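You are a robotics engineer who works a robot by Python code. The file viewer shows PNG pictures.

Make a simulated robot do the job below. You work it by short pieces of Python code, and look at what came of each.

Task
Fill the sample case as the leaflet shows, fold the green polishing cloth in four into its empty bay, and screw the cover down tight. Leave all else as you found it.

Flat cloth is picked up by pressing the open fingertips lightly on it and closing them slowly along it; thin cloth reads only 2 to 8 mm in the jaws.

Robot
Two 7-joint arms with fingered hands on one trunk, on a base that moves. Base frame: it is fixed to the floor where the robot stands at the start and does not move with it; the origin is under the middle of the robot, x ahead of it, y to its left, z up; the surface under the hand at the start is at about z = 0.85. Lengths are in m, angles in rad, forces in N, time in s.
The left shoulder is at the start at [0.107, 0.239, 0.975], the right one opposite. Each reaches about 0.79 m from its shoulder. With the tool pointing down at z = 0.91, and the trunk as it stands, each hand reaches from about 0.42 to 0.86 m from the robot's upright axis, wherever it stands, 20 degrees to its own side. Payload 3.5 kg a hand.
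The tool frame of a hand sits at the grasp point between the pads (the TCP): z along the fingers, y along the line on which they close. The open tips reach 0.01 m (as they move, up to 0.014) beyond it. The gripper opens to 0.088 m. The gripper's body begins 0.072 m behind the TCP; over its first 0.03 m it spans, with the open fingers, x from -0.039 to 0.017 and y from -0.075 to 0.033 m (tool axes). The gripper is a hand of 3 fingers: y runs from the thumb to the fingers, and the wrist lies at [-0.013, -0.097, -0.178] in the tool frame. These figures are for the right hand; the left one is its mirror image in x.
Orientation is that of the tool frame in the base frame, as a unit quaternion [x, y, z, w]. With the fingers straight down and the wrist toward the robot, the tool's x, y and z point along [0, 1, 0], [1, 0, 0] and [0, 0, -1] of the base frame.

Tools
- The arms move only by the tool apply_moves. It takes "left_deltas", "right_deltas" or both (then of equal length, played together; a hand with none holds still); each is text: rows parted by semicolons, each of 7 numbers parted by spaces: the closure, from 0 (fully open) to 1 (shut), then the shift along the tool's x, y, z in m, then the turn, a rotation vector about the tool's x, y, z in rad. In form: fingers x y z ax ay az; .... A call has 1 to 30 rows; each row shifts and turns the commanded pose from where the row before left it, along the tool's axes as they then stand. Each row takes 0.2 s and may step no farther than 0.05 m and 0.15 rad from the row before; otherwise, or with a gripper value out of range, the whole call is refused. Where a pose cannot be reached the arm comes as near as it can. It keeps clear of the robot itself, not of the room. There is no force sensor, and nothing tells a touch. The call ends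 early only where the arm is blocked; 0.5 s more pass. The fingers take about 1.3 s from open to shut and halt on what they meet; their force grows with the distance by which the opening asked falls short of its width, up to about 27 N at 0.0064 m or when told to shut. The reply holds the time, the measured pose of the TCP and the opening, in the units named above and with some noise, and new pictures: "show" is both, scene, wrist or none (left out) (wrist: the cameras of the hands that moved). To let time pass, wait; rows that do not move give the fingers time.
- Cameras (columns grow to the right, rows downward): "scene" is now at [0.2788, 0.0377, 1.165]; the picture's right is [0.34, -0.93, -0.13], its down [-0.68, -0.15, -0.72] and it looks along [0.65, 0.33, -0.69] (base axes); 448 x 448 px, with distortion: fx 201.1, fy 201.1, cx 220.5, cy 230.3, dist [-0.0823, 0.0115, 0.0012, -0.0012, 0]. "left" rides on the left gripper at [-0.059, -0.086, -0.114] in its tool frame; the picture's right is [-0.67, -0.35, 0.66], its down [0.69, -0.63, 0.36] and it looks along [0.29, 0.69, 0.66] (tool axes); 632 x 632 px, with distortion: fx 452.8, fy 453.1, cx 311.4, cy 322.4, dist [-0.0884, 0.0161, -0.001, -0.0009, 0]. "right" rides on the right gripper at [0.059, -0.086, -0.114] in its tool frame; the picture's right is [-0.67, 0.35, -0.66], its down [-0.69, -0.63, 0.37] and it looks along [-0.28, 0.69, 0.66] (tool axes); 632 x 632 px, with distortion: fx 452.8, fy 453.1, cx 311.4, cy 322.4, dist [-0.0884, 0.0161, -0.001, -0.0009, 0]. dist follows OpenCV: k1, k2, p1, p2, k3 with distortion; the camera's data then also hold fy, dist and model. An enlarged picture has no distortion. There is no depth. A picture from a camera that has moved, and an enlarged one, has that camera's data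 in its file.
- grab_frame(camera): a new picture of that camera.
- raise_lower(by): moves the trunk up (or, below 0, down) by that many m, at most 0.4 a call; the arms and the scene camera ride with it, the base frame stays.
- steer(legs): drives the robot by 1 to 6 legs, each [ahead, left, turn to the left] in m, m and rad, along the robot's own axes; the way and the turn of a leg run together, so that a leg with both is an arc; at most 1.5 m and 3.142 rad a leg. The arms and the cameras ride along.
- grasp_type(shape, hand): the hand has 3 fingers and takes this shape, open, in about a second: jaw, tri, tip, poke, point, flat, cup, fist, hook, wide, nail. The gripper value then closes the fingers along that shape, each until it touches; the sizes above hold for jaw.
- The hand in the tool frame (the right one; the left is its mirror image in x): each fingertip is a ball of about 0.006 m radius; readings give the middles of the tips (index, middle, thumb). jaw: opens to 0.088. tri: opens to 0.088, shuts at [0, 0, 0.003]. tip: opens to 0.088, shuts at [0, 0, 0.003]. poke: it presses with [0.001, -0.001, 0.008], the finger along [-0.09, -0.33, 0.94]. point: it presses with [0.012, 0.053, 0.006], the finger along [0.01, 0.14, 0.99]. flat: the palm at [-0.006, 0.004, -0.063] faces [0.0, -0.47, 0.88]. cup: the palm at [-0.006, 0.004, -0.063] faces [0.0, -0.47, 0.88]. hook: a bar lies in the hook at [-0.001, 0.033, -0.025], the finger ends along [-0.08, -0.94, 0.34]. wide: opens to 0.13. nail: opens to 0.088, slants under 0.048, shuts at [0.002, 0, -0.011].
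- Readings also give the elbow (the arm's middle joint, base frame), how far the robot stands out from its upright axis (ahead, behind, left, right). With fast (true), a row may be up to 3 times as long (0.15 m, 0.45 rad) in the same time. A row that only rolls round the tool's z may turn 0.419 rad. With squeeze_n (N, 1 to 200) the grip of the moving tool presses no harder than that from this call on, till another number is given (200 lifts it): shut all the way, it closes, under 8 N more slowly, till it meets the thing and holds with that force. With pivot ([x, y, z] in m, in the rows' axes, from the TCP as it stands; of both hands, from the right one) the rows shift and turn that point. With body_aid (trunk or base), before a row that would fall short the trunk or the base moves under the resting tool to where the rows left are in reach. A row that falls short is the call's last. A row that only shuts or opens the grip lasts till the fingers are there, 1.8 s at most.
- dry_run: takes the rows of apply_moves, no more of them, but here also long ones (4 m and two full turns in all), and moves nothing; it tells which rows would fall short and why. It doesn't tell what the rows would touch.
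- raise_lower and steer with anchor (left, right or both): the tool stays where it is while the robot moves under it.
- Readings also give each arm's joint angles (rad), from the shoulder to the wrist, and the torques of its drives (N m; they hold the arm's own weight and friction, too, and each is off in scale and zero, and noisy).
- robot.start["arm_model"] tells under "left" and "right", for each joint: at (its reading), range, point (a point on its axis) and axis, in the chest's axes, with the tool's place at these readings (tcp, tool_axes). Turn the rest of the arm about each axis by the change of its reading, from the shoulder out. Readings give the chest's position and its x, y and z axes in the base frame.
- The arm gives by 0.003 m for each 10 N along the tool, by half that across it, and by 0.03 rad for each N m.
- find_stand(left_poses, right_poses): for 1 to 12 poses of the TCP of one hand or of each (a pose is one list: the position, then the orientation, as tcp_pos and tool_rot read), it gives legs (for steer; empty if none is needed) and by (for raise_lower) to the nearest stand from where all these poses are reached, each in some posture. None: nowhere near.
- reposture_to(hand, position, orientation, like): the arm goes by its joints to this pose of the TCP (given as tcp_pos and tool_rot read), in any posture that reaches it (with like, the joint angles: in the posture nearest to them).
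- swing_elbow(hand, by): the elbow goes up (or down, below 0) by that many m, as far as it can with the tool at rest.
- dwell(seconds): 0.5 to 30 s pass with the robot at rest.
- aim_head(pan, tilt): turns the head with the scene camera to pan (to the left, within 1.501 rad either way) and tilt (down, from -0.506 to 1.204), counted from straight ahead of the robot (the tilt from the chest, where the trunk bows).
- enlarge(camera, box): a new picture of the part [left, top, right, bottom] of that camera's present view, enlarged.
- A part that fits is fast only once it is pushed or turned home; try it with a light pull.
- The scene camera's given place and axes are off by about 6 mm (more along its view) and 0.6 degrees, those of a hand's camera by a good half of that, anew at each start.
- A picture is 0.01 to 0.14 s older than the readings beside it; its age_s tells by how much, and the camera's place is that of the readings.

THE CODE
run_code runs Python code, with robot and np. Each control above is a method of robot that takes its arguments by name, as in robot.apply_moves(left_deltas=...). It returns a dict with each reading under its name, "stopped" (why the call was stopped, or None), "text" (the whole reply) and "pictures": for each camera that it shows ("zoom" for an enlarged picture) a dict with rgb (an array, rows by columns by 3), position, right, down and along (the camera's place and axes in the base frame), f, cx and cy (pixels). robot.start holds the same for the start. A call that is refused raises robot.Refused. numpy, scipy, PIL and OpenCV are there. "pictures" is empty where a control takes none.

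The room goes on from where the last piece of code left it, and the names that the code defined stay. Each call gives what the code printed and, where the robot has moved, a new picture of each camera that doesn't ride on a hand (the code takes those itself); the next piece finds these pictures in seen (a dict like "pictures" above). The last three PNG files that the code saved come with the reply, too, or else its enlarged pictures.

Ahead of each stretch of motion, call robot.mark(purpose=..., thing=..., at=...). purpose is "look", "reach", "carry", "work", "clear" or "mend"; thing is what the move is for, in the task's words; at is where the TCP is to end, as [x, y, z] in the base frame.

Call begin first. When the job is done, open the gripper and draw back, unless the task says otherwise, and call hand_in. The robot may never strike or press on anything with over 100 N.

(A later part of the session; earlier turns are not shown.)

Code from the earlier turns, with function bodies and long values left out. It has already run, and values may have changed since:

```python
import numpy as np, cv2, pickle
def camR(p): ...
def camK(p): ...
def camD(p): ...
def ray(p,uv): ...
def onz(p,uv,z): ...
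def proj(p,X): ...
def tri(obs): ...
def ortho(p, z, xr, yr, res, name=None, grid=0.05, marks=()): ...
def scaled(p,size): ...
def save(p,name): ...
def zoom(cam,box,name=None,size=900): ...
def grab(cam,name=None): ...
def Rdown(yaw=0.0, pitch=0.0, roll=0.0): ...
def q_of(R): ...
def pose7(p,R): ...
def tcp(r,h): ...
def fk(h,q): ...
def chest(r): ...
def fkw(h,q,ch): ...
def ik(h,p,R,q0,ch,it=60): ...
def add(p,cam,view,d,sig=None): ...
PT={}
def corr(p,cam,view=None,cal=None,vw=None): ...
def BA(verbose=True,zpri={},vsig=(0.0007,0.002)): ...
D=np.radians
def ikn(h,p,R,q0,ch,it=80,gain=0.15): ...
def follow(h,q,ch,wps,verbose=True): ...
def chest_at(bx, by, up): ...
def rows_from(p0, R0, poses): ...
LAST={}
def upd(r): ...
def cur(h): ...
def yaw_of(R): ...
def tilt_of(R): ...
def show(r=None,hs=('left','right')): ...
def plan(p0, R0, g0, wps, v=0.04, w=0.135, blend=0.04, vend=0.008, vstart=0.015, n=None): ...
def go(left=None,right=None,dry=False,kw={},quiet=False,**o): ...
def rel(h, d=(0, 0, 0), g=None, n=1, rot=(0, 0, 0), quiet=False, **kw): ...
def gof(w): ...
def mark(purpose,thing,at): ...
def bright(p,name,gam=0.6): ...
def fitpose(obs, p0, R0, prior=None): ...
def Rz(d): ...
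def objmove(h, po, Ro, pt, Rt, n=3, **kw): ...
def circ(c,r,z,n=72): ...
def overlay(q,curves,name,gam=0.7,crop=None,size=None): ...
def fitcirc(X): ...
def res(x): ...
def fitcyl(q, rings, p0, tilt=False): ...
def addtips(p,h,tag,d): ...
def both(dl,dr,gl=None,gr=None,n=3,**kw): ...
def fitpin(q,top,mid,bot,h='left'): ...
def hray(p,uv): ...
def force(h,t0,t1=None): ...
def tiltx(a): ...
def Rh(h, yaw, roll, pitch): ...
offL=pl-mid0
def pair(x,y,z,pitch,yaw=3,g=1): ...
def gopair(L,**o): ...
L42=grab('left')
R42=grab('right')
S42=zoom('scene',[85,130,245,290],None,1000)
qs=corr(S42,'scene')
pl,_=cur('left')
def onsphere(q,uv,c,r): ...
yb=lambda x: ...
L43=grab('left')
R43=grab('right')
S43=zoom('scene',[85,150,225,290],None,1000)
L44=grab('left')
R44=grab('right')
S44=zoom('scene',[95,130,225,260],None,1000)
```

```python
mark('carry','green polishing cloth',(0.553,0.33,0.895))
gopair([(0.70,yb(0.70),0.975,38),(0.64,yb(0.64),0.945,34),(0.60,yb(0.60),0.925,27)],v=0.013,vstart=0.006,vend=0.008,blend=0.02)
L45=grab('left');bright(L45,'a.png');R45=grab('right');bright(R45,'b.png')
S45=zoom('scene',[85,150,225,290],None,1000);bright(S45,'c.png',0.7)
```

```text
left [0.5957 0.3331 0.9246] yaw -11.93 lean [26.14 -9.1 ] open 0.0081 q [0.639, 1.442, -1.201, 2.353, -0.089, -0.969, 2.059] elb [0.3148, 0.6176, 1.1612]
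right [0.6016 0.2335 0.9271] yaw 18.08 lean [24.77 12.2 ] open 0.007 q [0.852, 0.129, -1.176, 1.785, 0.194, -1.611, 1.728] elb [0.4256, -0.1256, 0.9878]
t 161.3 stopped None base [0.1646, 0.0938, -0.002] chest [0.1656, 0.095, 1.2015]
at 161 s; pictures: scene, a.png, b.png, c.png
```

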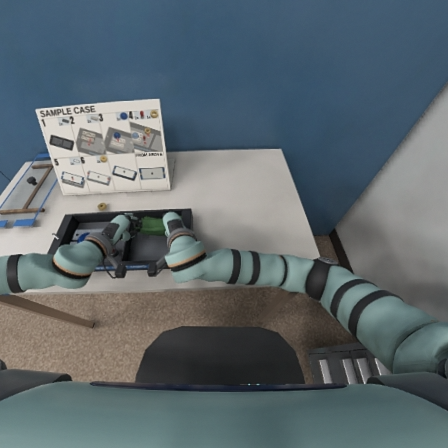

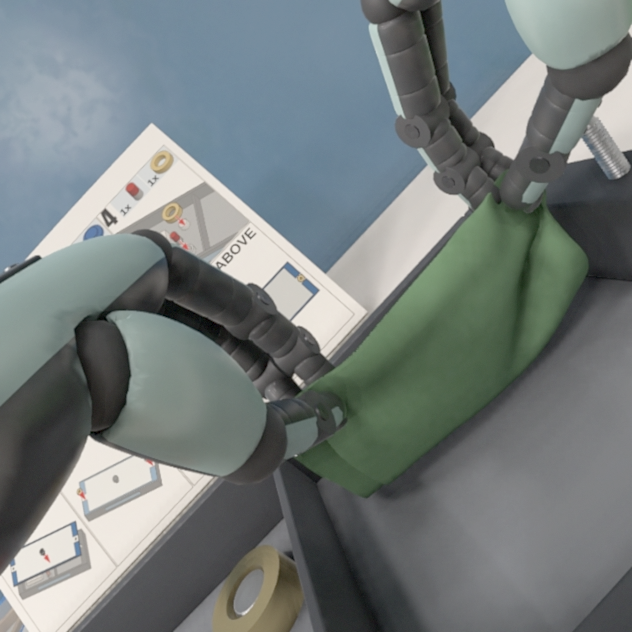

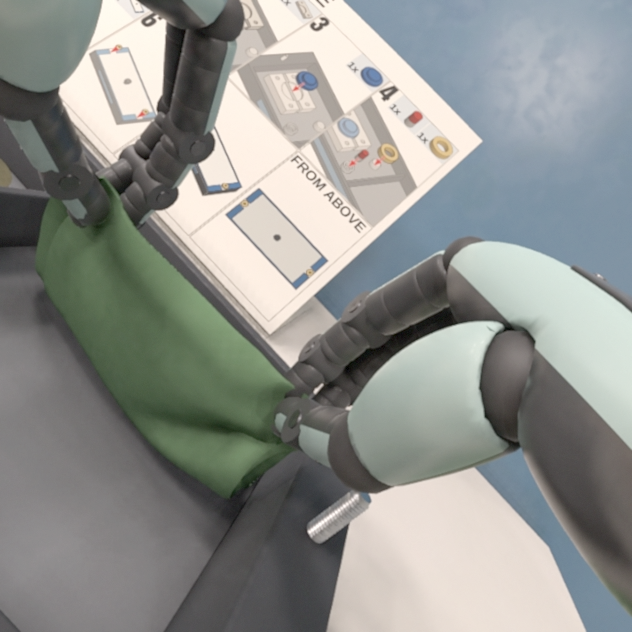

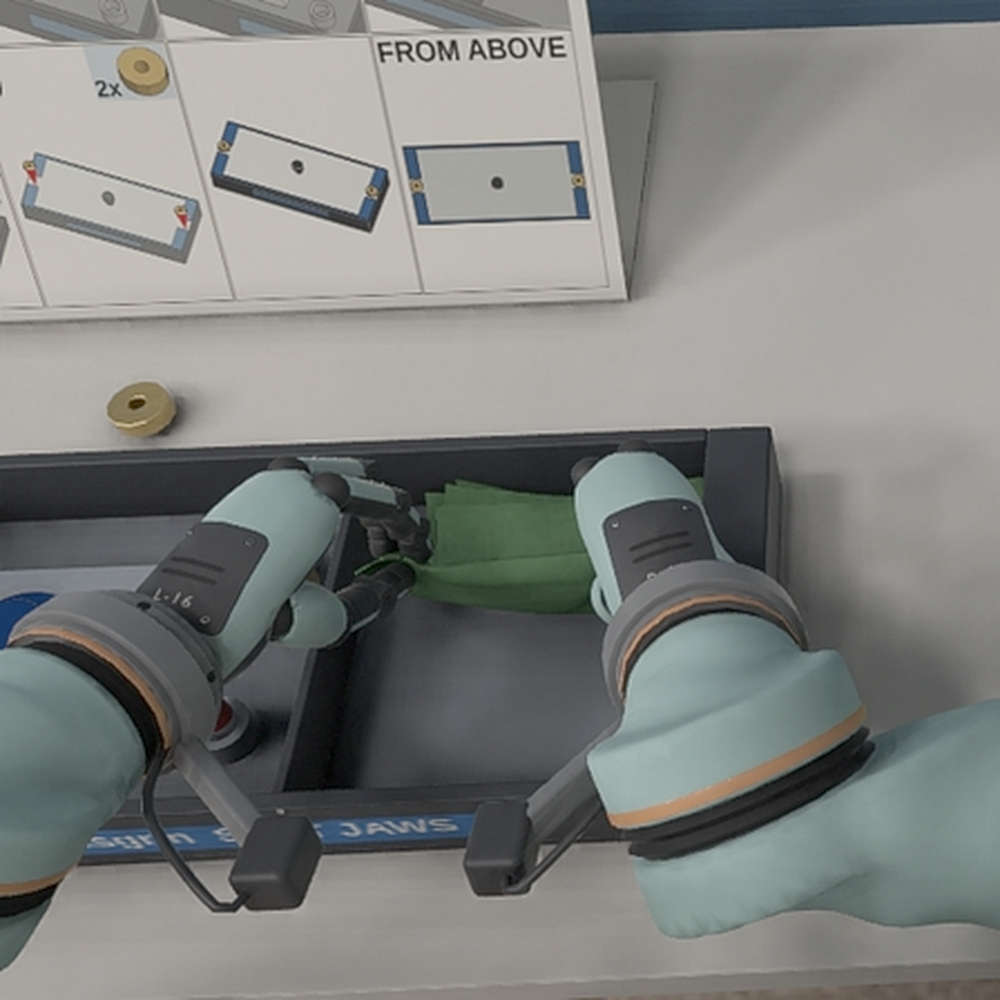

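```python
yb=lambda x:0.2915+(x-0.6)*0.052
gopair([(0.57,yb(0.57),0.912,22),(0.550,yb(0.55),0.896,16)],v=0.008,vstart=0.006,vend=0.005,blend=0.01)
L46=grab('left');bright(L46,'a.png');R46=grab('right');bright(R46,'b.png')
S46=zoom('scene',[85,160,225,300],None,1000);bright(S46,'c.png',0.7)
```

```text
left [0.5468 0.3372 0.8948] yaw -10.50 lean [ 15.93 -10.05] open 0.008 q [0.611, 1.494, -1.244, 2.417, 0.049, -0.937, 2.014] elb [0.2996, 0.6204, 1.1698]
right [0.5519 0.2421 0.8963] yaw 16.44 lean [15.31 11.32] open 0.0069 q [0.745, 0.054, -1.162, 1.81, 0.316, -1.733, 1.73] elb [0.3987, -0.1105, 0.9616]
t 163.3 stopped None base [0.1646, 0.0938, -0.002] chest [0.1643, 0.097, 1.1993]
at 163 s; pictures: scene, a.png, b.png, c.png
```

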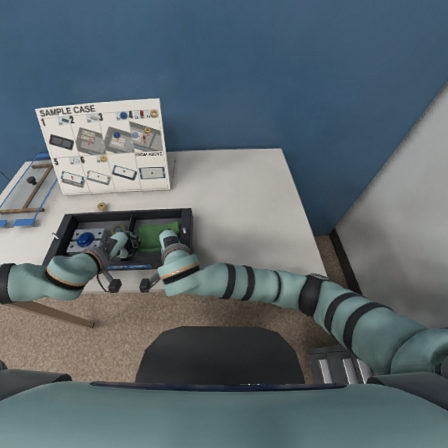

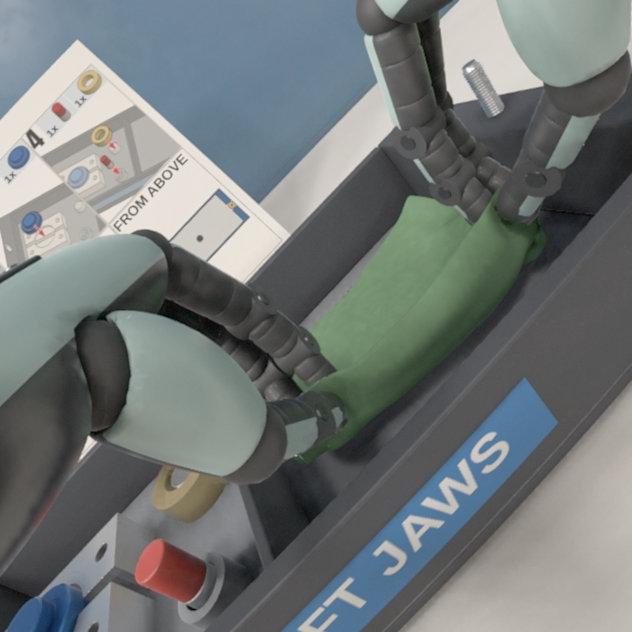

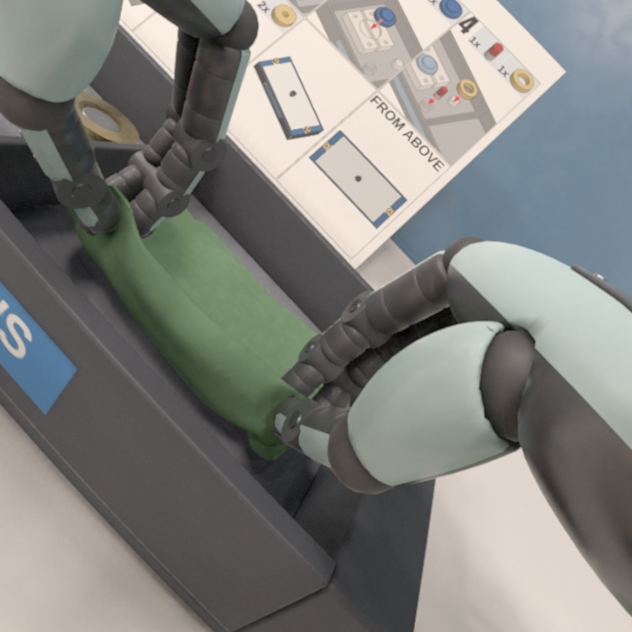

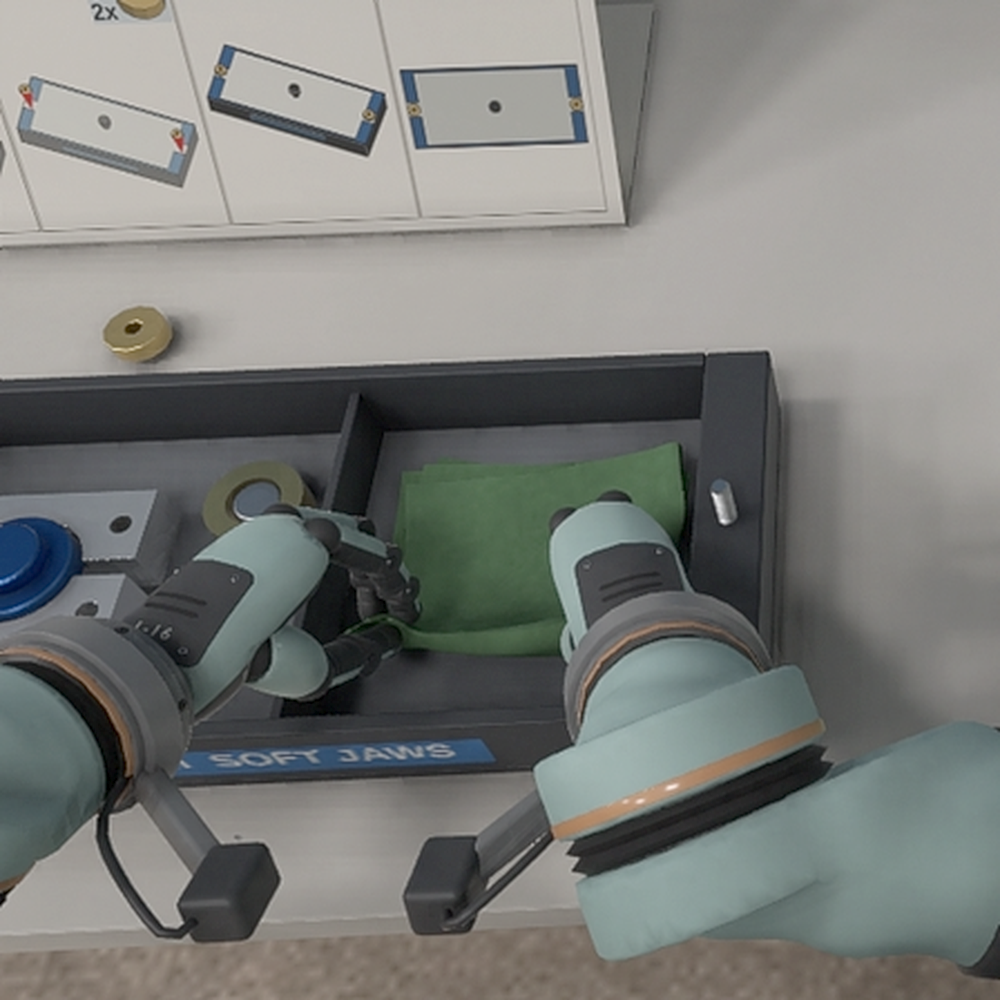

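```python
import inspect
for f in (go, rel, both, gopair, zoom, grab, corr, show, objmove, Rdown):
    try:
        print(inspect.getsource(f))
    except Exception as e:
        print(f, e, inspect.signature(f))
show()
pl=grab('left','l.png'); pr=grab('right','r.png'); ps=grab('scene','s.png')
```

```text
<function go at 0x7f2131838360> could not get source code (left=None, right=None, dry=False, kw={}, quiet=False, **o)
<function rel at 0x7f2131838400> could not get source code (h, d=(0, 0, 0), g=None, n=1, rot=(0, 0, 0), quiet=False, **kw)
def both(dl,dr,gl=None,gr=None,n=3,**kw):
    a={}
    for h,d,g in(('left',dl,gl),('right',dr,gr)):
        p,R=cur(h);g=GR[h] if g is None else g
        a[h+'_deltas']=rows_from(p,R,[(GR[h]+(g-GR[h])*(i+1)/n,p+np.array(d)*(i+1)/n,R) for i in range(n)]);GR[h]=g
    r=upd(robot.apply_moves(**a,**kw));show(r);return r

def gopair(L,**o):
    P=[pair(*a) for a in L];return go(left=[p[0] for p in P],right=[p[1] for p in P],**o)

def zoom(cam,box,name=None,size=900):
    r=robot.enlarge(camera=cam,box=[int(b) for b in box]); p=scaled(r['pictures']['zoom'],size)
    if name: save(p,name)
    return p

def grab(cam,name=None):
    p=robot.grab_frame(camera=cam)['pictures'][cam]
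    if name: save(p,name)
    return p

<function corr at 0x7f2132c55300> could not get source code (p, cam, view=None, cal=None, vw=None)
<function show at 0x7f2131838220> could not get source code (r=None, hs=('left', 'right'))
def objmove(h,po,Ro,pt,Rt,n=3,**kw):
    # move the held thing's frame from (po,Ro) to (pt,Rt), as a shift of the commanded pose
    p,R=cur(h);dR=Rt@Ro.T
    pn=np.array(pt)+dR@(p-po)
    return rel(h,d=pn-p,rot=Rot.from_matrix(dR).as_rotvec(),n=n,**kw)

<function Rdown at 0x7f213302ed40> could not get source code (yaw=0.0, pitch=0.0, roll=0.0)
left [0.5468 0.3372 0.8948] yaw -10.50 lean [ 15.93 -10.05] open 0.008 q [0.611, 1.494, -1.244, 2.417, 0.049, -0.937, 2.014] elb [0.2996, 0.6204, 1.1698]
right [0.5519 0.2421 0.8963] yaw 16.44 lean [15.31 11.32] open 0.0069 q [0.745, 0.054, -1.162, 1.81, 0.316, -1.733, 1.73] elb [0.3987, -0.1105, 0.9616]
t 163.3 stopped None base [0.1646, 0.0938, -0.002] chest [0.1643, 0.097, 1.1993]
at 163 s; pictures: l.png, r.png, s.png
```

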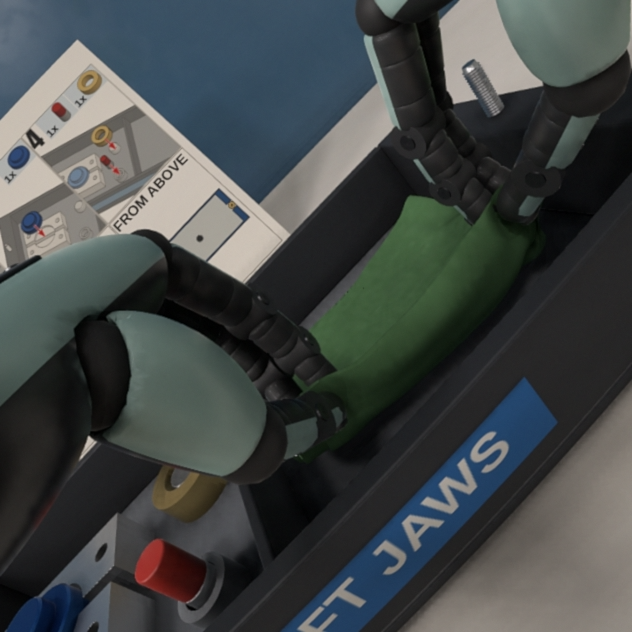

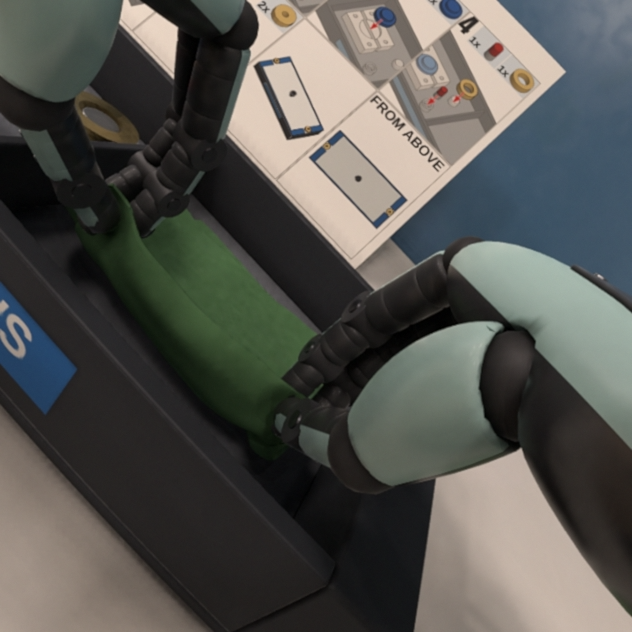

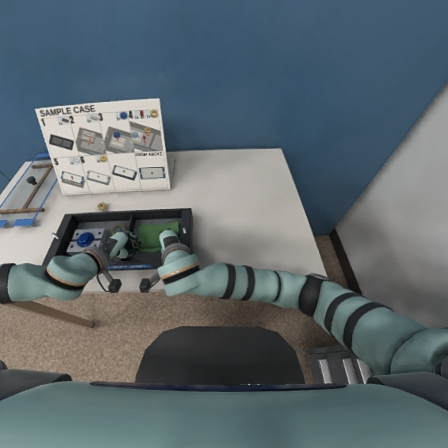

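```python
zl=zoom('left',[250,130,600,480],'zl.png'); zr=zoom('right',[40,140,390,490],'zr.png')
bright(zl,'zl.png',0.6); bright(zr,'zr.png',0.6)
```

```text
at 163 s; pictures: zl.png, zr.png
```

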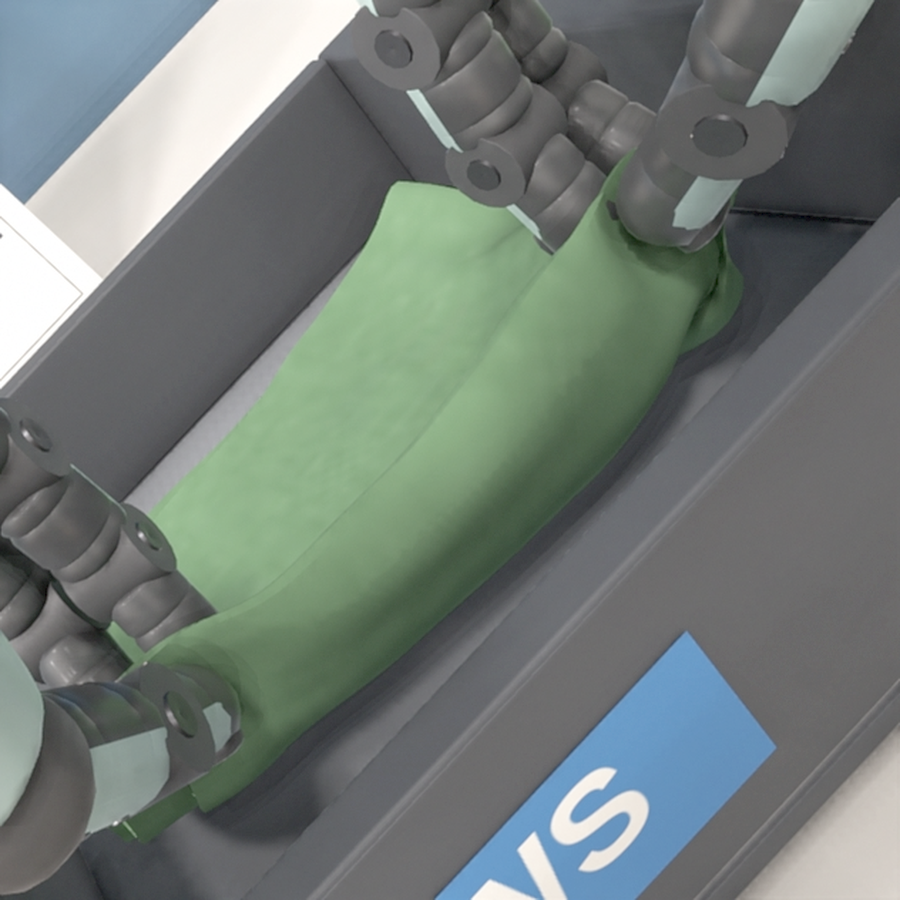

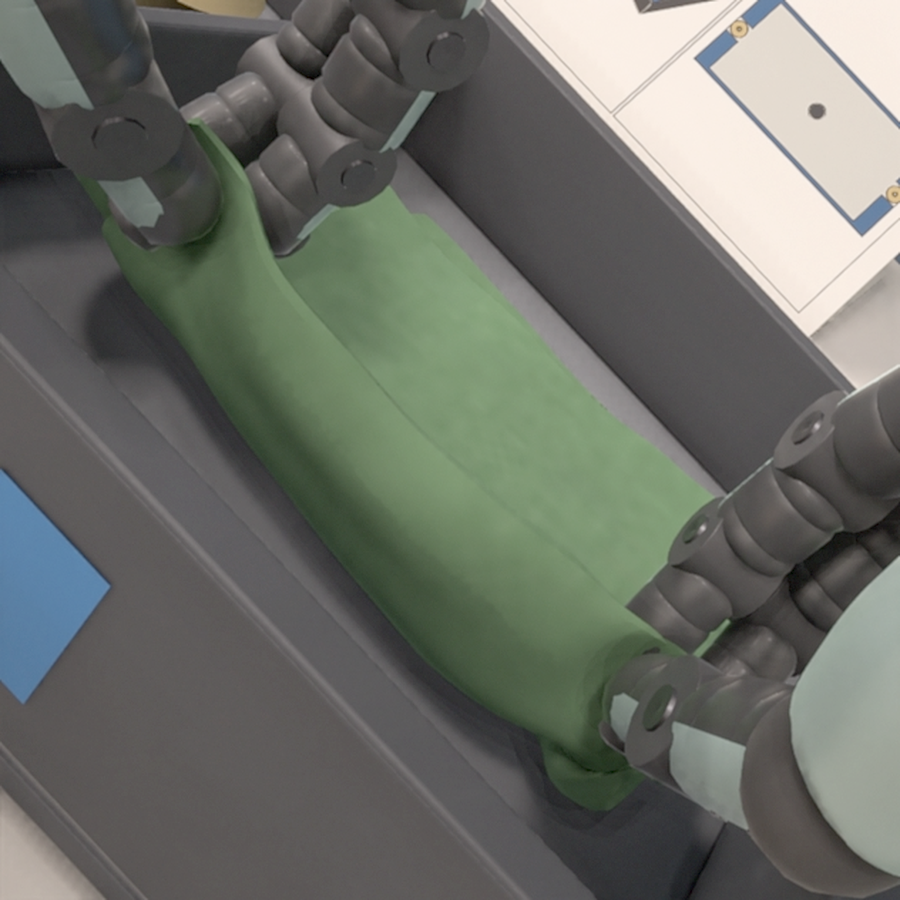

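```python
ql=corr(zl,'left');qr=corr(zr,'right')
for uv in[(395,183),(360,250),(290,350),(160,505)]:print('tail L',uv,np.round(onz(ql,uv,0.866),4))
for uv in[(430,220),(550,350),(620,420),(720,500)]:print('tail R',uv,np.round(onz(qr,uv,0.866),4))
for uv in[(210,805),(300,740),(450,615),(600,470),(680,355),(740,295)]:print('foot L',uv,np.round(onz(ql,uv,0.868),4),np.round(onz(ql,uv,0.88),4))
for uv in[(110,250),(200,375),(320,535),(430,665),(540,735),(590,805)]:print('foot R',uv,np.round(onz(qr,uv,0.868),4),np.round(onz(qr,uv,0.88),4))
for uv in[(480,350),(400,445),(300,550)]:print('ridge L',uv,np.round(onz(ql,uv,0.895),4),np.round(onz(ql,uv,0.885),4))
for uv in[(330,330),(420,425),(540,535)]:print('ridge R',uv,np.round(onz(qr,uv,0.895),4),np.round(onz(qr,uv,0.885),4))
print(ql['position'],qr['position'])
print('R thumb joint',onz(ql,(718,134),0.91),'L thumb joint',onz(qr,(118,135),0.91))
print(tri([(ql,(718,134)),(qr,(660,708))]),tri([(ql,(183,712)),(qr,(118,135))]))
print(pair(0.549,0.29,0.895,16), offL)
print({k:v for k,v in LAST.items() if 'tip' in k})
```

```text
tail L (395, 183) [0.6836 0.2237 0.866 ]
tail L (360, 250) [0.6705 0.2447 0.866 ]
tail L (290, 350) [0.6592 0.2751 0.866 ]
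tail L (160, 505) [0.6506 0.322  0.866 ]
tail R (430, 220) [0.6498 0.3489 0.866 ]
tail R (550, 350) [0.6512 0.3082 0.866 ]
tail R (620, 420) [0.6539 0.2859 0.866 ]
tail R (720, 500) [0.6648 0.2571 0.866 ]
foot L (210, 805) [0.5615 0.3469 0.868 ] [0.547  0.3432 0.88  ]
foot L (300, 740) [0.5575 0.3293 0.868 ] [0.5434 0.3275 0.88  ]
foot L (450, 615) [0.5537 0.2999 0.868 ] [0.54   0.3012 0.88  ]
foot L (600, 470) [0.5531 0.2693 0.868 ] [0.5395 0.2739 0.88  ]
foot L (680, 355) [0.5587 0.2473 0.868 ] [0.5445 0.2542 0.88  ]
foot L (740, 295) [0.5587 0.2347 0.868 ] [0.5445 0.243  0.88  ]
foot R (110, 250) [0.5601 0.3477 0.868 ] [0.5464 0.3378 0.88  ]
foot R (200, 375) [0.5569 0.3221 0.868 ] [0.5436 0.3148 0.88  ]
foot R (320, 535) [0.5539 0.2908 0.868 ] [0.5408 0.2868 0.88  ]
foot R (430, 665) [0.5534 0.2655 0.868 ] [0.5404 0.264  0.88  ]
foot R (540, 735) [0.5614 0.2469 0.868 ] [0.5476 0.2474 0.88  ]
foot R (590, 805) [0.5596 0.2341 0.868 ] [0.546 0.236 0.88 ]
ridge L (480, 350) [0.5571 0.2714 0.895 ] [0.5725 0.2666 0.885 ]
ridge L (400, 445) [0.5545 0.2889 0.895 ] [0.5696 0.2862 0.885 ]
ridge L (300, 550) [0.5537 0.309  0.895 ] [0.5687 0.3086 0.885 ]
ridge R (330, 330) [0.5521 0.3078 0.895 ] [0.566  0.3141 0.885 ]
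ridge R (420, 425) [0.5532 0.2899 0.895 ] [0.5673 0.2942 0.885 ]
ridge R (540, 535) [0.5573 0.268  0.895 ] [0.5718 0.2699 0.885 ]
[0.425  0.3122 0.9809] [0.4285 0.2518 0.9836]
R thumb joint [0.5308 0.2438 0.91  ] L thumb joint [0.5255 0.3287 0.91  ]
(array([0.5347, 0.2412, 0.9073]), [0.0001, 0.0001]) (array([0.5299, 0.3323, 0.9066]), [0.0, 0.0])
((1, array([0.5465, 0.3383, 0.895 ]), array([[ 0.2198,  0.9342,  0.281 ],
       [ 0.9691, -0.1761, -0.1727],
       [-0.1119,  0.3102, -0.944 ]])), (1, array([0.5515, 0.2417, 0.895 ]), array([[-0.3199,  0.9107,  0.2614],
       [ 0.9408,  0.2728,  0.2012],
       [ 0.1119,  0.3102, -0.944 ]]))) [0.     0.0484 0.    ]
{'left_fingertips': [[-0.0051, 0.0093, 0.0034], [0.0089, 0.0095, 0.0017], [-0.0022, -0.0026, 0.0]], 'right_fingertips': [[0.004, 0.0095, 0.0028], [-0.009, 0.0076, 0.0029], [0.0006, -0.0028, 0.0003]]}
at 163 s; pictures: none, as the robot has not moved
```

```python
print({k:np.round(v,3) for k,v in PT.items() if k.lower().startswith(('k','cl','g','t'))})
mark('carry','green polishing cloth',(0.533,0.338,0.899))
gopair([(0.535,0.29,0.899,16)],v=0.008)
zl=zoom('left',[250,130,600,480],'zl.png'); zr=zoom('right',[40,140,390,490],'zr.png')
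bright(zl,'zl.png',0.6); bright(zr,'zr.png',0.6)
```

```text
{'clFL': array([0.774, 0.104, 0.854]), 'knob': array([0.851, 0.846, 0.9  ]), 'clNL': array([0.511, 0.111, 0.853]), 'tipL220': array([0.802, 0.965, 0.91 ]), 'tipL221': array([0.801, 0.98 , 0.91 ]), 'tipR220': array([0.781, 0.425, 0.899]), 'tipR221': array([0.787, 0.412, 0.9  ]), 'kFR': array([0.625, 0.462, 0.886]), 'kNR': array([0.59 , 0.46 , 0.886]), 'kR': array([0.607, 0.472, 0.886]), 'clFR': array([ 0.769, -0.156,  0.853]), 'clNR': array([ 0.507, -0.148,  0.855])}
left [0.5326 0.3383 0.8999] yaw -11.00 lean [ 16.03 -10.13] open 0.008 q [0.579, 1.531, -1.239, 2.464, 0.019, -0.944, 2.032] elb [0.2899, 0.6241, 1.1789]
right [0.5369 0.2416 0.8972] yaw 17.02 lean [14.52 11.54] open 0.0069 q [0.728, 0.051, -1.18, 1.847, 0.326, -1.772, 1.744] elb [0.3933, -0.1107, 0.9609]
t 164.2 stopped None base [0.1646, 0.0938, -0.002] chest [0.1638, 0.097, 1.1997]
at 164 s; pictures: scene, zl.png, zr.png
```

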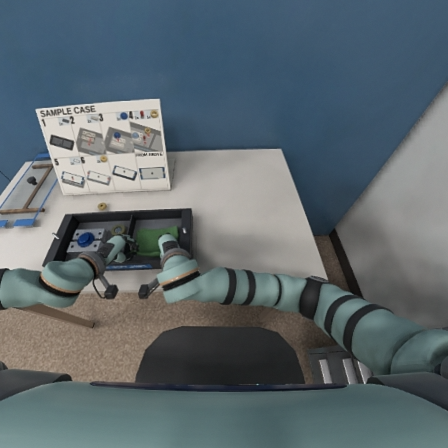

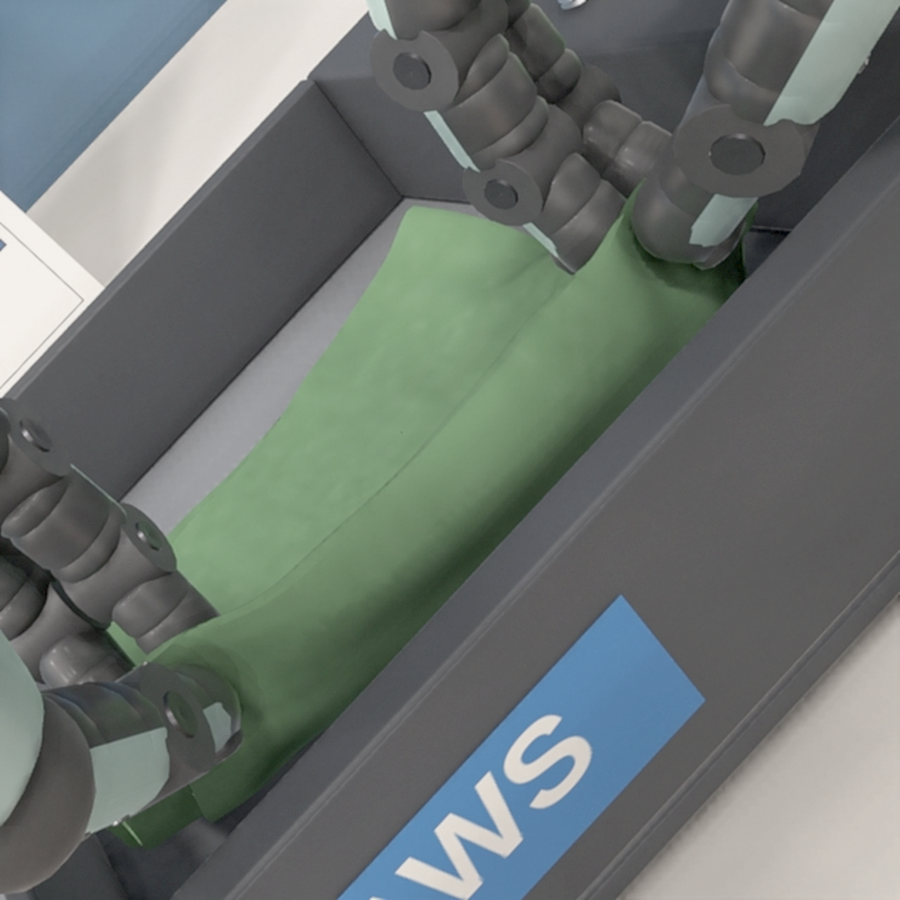

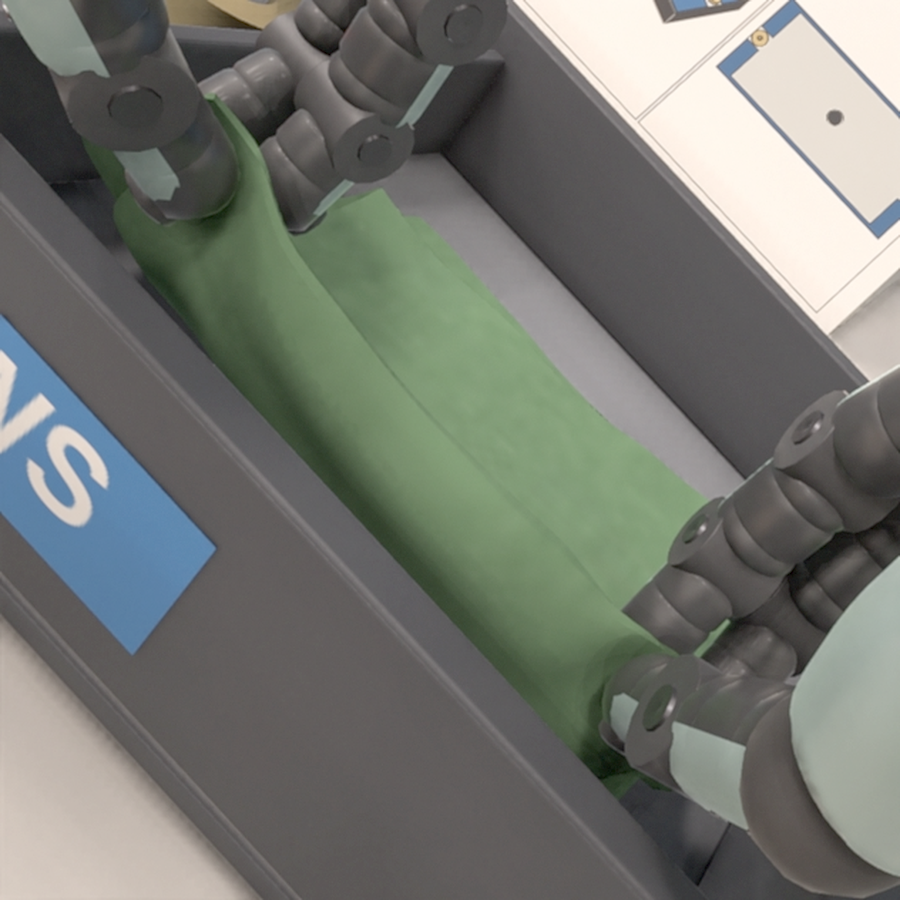

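```python
mark('clear','green polishing cloth',(0.535,0.338,0.96))
(pl_,Rl_),(pr_,Rr_)=cur('left'),cur('right')
t0=LAST['clock']
both(Rl_[:,1]*0.007+[0,0,0.001],Rr_[:,1]*0.007+[0,0,0.002],gl=0.72,gr=0.72,n=3)
zl=zoom('left',[250,130,600,480],'zl.png'); zr=zoom('right',[40,140,390,490],'zr.png')
bright(zl,'zl.png',0.6); bright(zr,'zr.png',0.6)
```

```text
left [0.5404 0.3363 0.9042] yaw -11.02 lean [ 15.96 -10.04] open 0.0233 q [0.604, 1.527, -1.234, 2.456, 0.052, -0.937, 2.014] elb [0.2935, 0.626, 1.1792]
right [0.5448 0.2442 0.9026] yaw 16.79 lean [14.66 11.28] open 0.0226 q [0.742, 0.044, -1.159, 1.834, 0.34, -1.772, 1.73] elb [0.3931, -0.1107, 0.9638]
t 165.3 stopped None base [0.1646, 0.0938, -0.002] chest [0.1642, 0.0971, 1.1997]
at 165 s; pictures: scene, zl.png, zr.png
```

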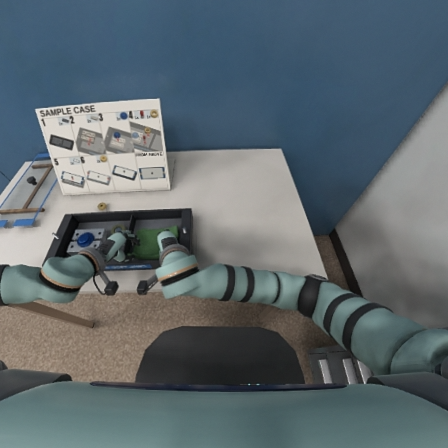

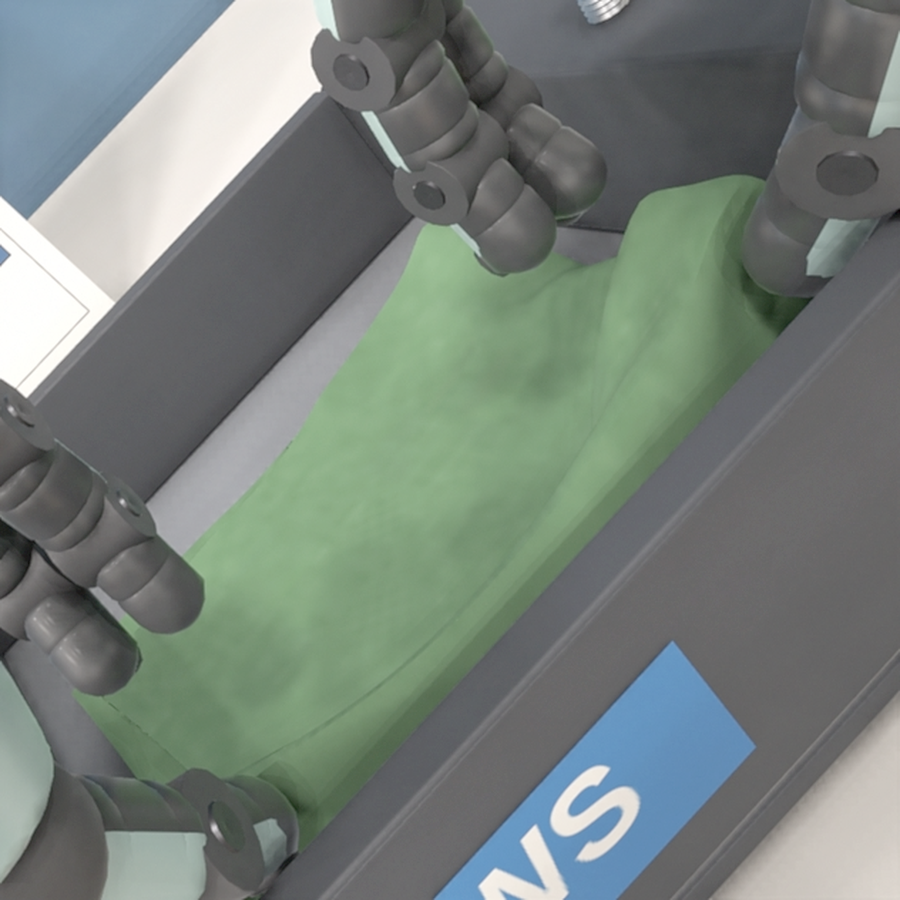

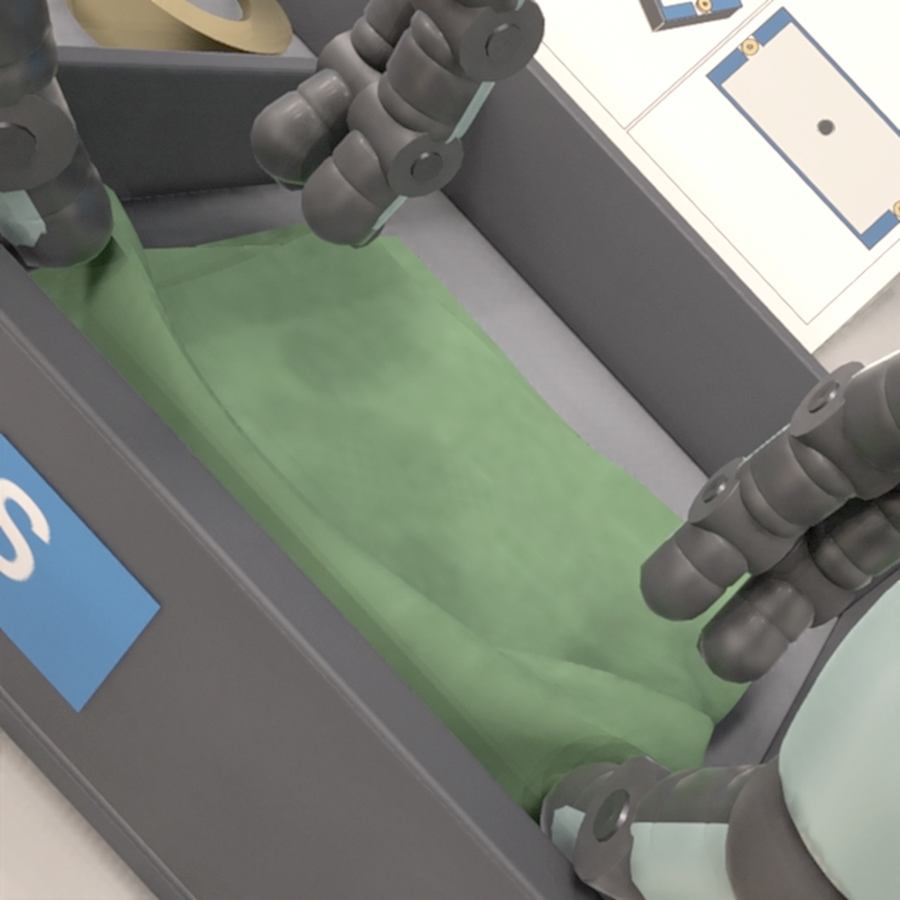

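```python
gopair([(0.538,0.29,0.918,16,3,0.72),(0.540,0.29,0.965,16,3,0.72)],v=0.02)
pl=grab('left','l.png'); pr=grab('right','r.png')
bright(pl,'l.png',0.6); bright(pr,'r.png',0.6)
zs=zoom('scene',[100,190,210,300],'zs.png');bright(zs,'zs.png',0.6)
```

```text
left [0.5368 0.3391 0.9419] yaw -10.36 lean [16.11 -9.89] open 0.0237 q [-0.082, 1.159, -0.244, 2.515, 0.639, -1.061, 1.237] elb [0.2059, 0.6083, 1.0687]
right [0.5426 0.2407 0.9545] yaw 16.79 lean [15.03 11.83] open 0.0231 q [0.742, -0.009, -1.056, 1.939, 0.429, -1.936, 1.679] elb [0.3933, -0.0942, 0.9606]
t 166.5 stopped None base [0.1646, 0.0938, -0.002] chest [0.1646, 0.0968, 1.199]
at 166 s; pictures: scene, l.png, r.png, zs.png
```

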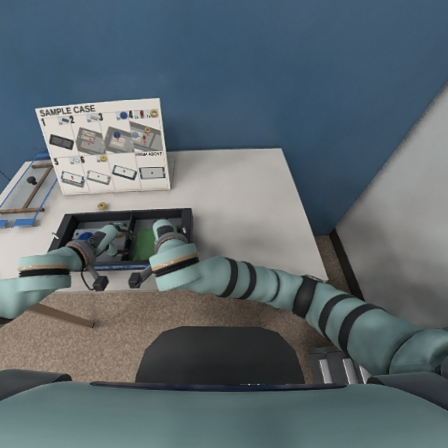

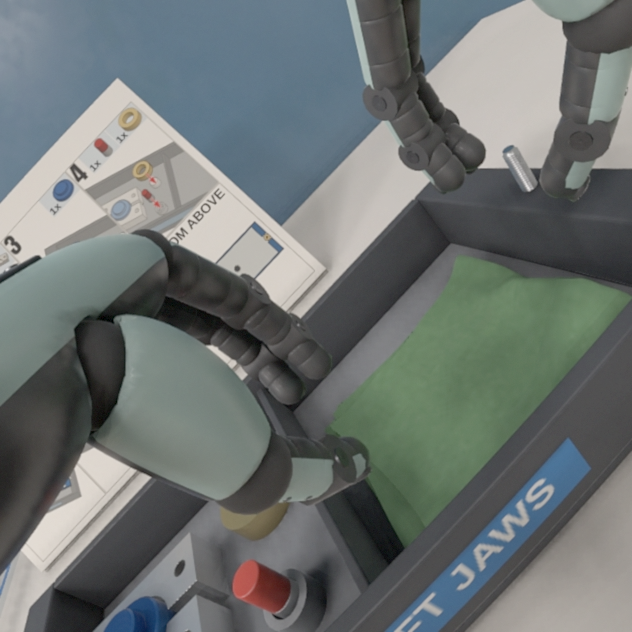

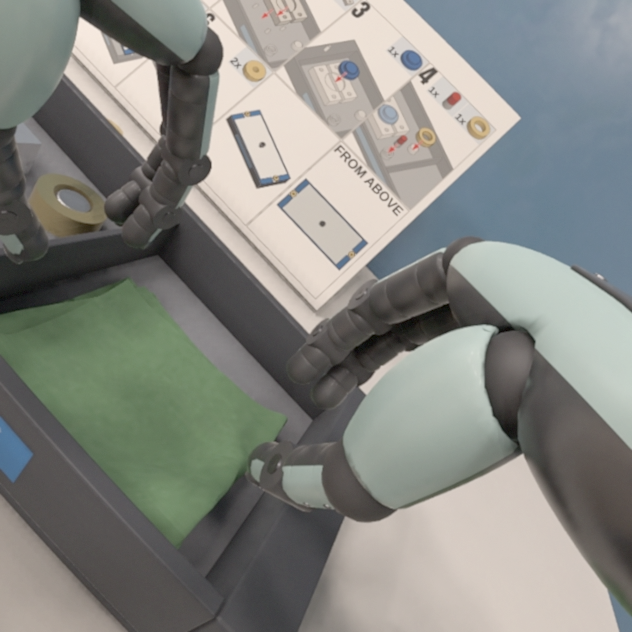

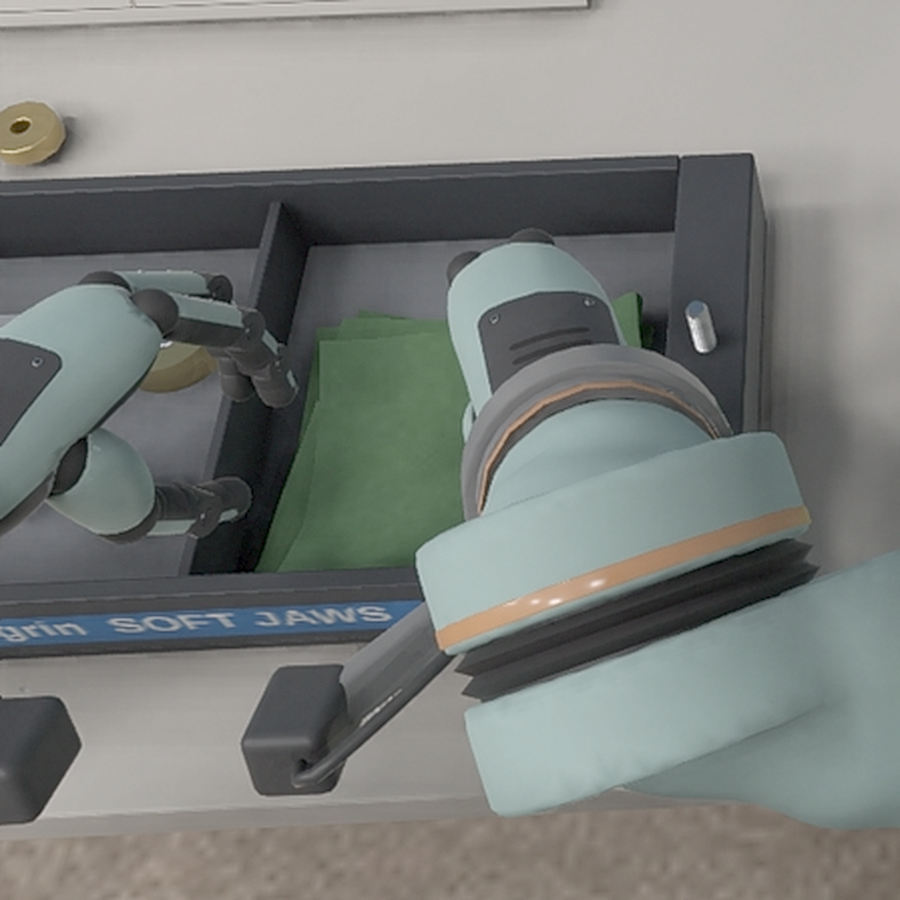

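```python
import time
def yawrange(h,p,ch,q0,y0):
    q,e=ikn(h,p,Rdown(D(y0)),q0,ch,it=60)
    out=[];qs={}
    for sg in(-1,1):
        qq=q.copy();y=y0
        while abs(y-y0)<200:
            qn,e=ikn(h,p,Rdown(D(y+sg*10)),qq,ch,it=20)
            if e>0.002 or np.abs(qn-qq).max()>0.7:break
            y+=sg*10;qq=qn
        out.append(y);qs[y]=qq
    return out,qs
qL=np.array(LAST['left_joint angles']);qR=np.array(LAST['right_joint angles'])
t=time.time()
for bx,by in[(0.18,0.478),(0.18,0.40),(0.10,0.45),(0.10,0.40)]:
    ch=chest_at(bx,by,0.2)
    a,qa=yawrange('left',(0.5805,0.5885,0.92),ch,[1.0,0.9,-1.1,1.7,1.5,-1.0,0.3],-40)
    b,qb=yawrange('right',(0.6,0.2,0.92),ch,[1.0,0.9,-1.1,1.7,1.5,-1.0,0.3],40)
    print(bx,by,'L',a,[np.round(v,2) for v in qa.values()],'R',b,[np.round(v,2) for v in qb.values()])
print(time.time()-t)
```

```text
0.18 0.478 L [-240, 20] [array([ 1.61,  0.54, -1.68,  1.59,  2.58, -2.23, -2.05]), array([ 0.99,  0.72, -1.15,  2.22,  1.42, -2.43,  2.73])] R [-50, 240] [array([ 0.86,  1.1 , -1.  ,  2.2 ,  1.52, -2.36,  2.9 ]), array([ 1.48,  0.98, -1.65,  1.75,  2.37, -2.25, -2.31])]
0.18 0.4 L [-240, 30] [array([ 1.56,  0.77, -1.69,  1.74,  2.48, -2.21, -2.13]), array([ 0.86,  0.91, -1.03,  2.3 ,  1.43, -2.42,  2.75])] R [-40, 240] [array([ 1.02,  0.94, -1.16,  2.2 ,  1.55, -2.41,  2.96]), array([ 1.56,  0.77, -1.68,  1.67,  2.47, -2.24, -2.19])]
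0.1 0.45 L [-240, 40] [array([ 1.56,  0.5 , -1.62,  1.24,  2.54, -2.37, -2.27]), array([ 1.16,  0.72, -1.2 ,  1.89,  1.52, -2.33,  2.85])] R [-60, 240] [array([ 1.15,  0.92, -1.21,  1.81,  1.61, -2.27,  2.95]), array([ 1.47,  0.75, -1.57,  1.31,  2.4 , -2.37, -2.45])]
0.1 0.4 L [-240, 50] [array([ 1.53,  0.64, -1.62,  1.34,  2.48, -2.34, -2.32]), array([ 1.18,  0.84, -1.25,  1.9 ,  1.6 , -2.31,  2.97])] R [-50, 240] [array([ 1.15,  0.82, -1.18,  1.83,  1.54, -2.29,  2.86]), array([ 1.52,  0.62, -1.6 ,  1.24,  2.46, -2.38, -2.38])]
4.4329328536987305
at 166 s; pictures: none, as the robot has not moved
```

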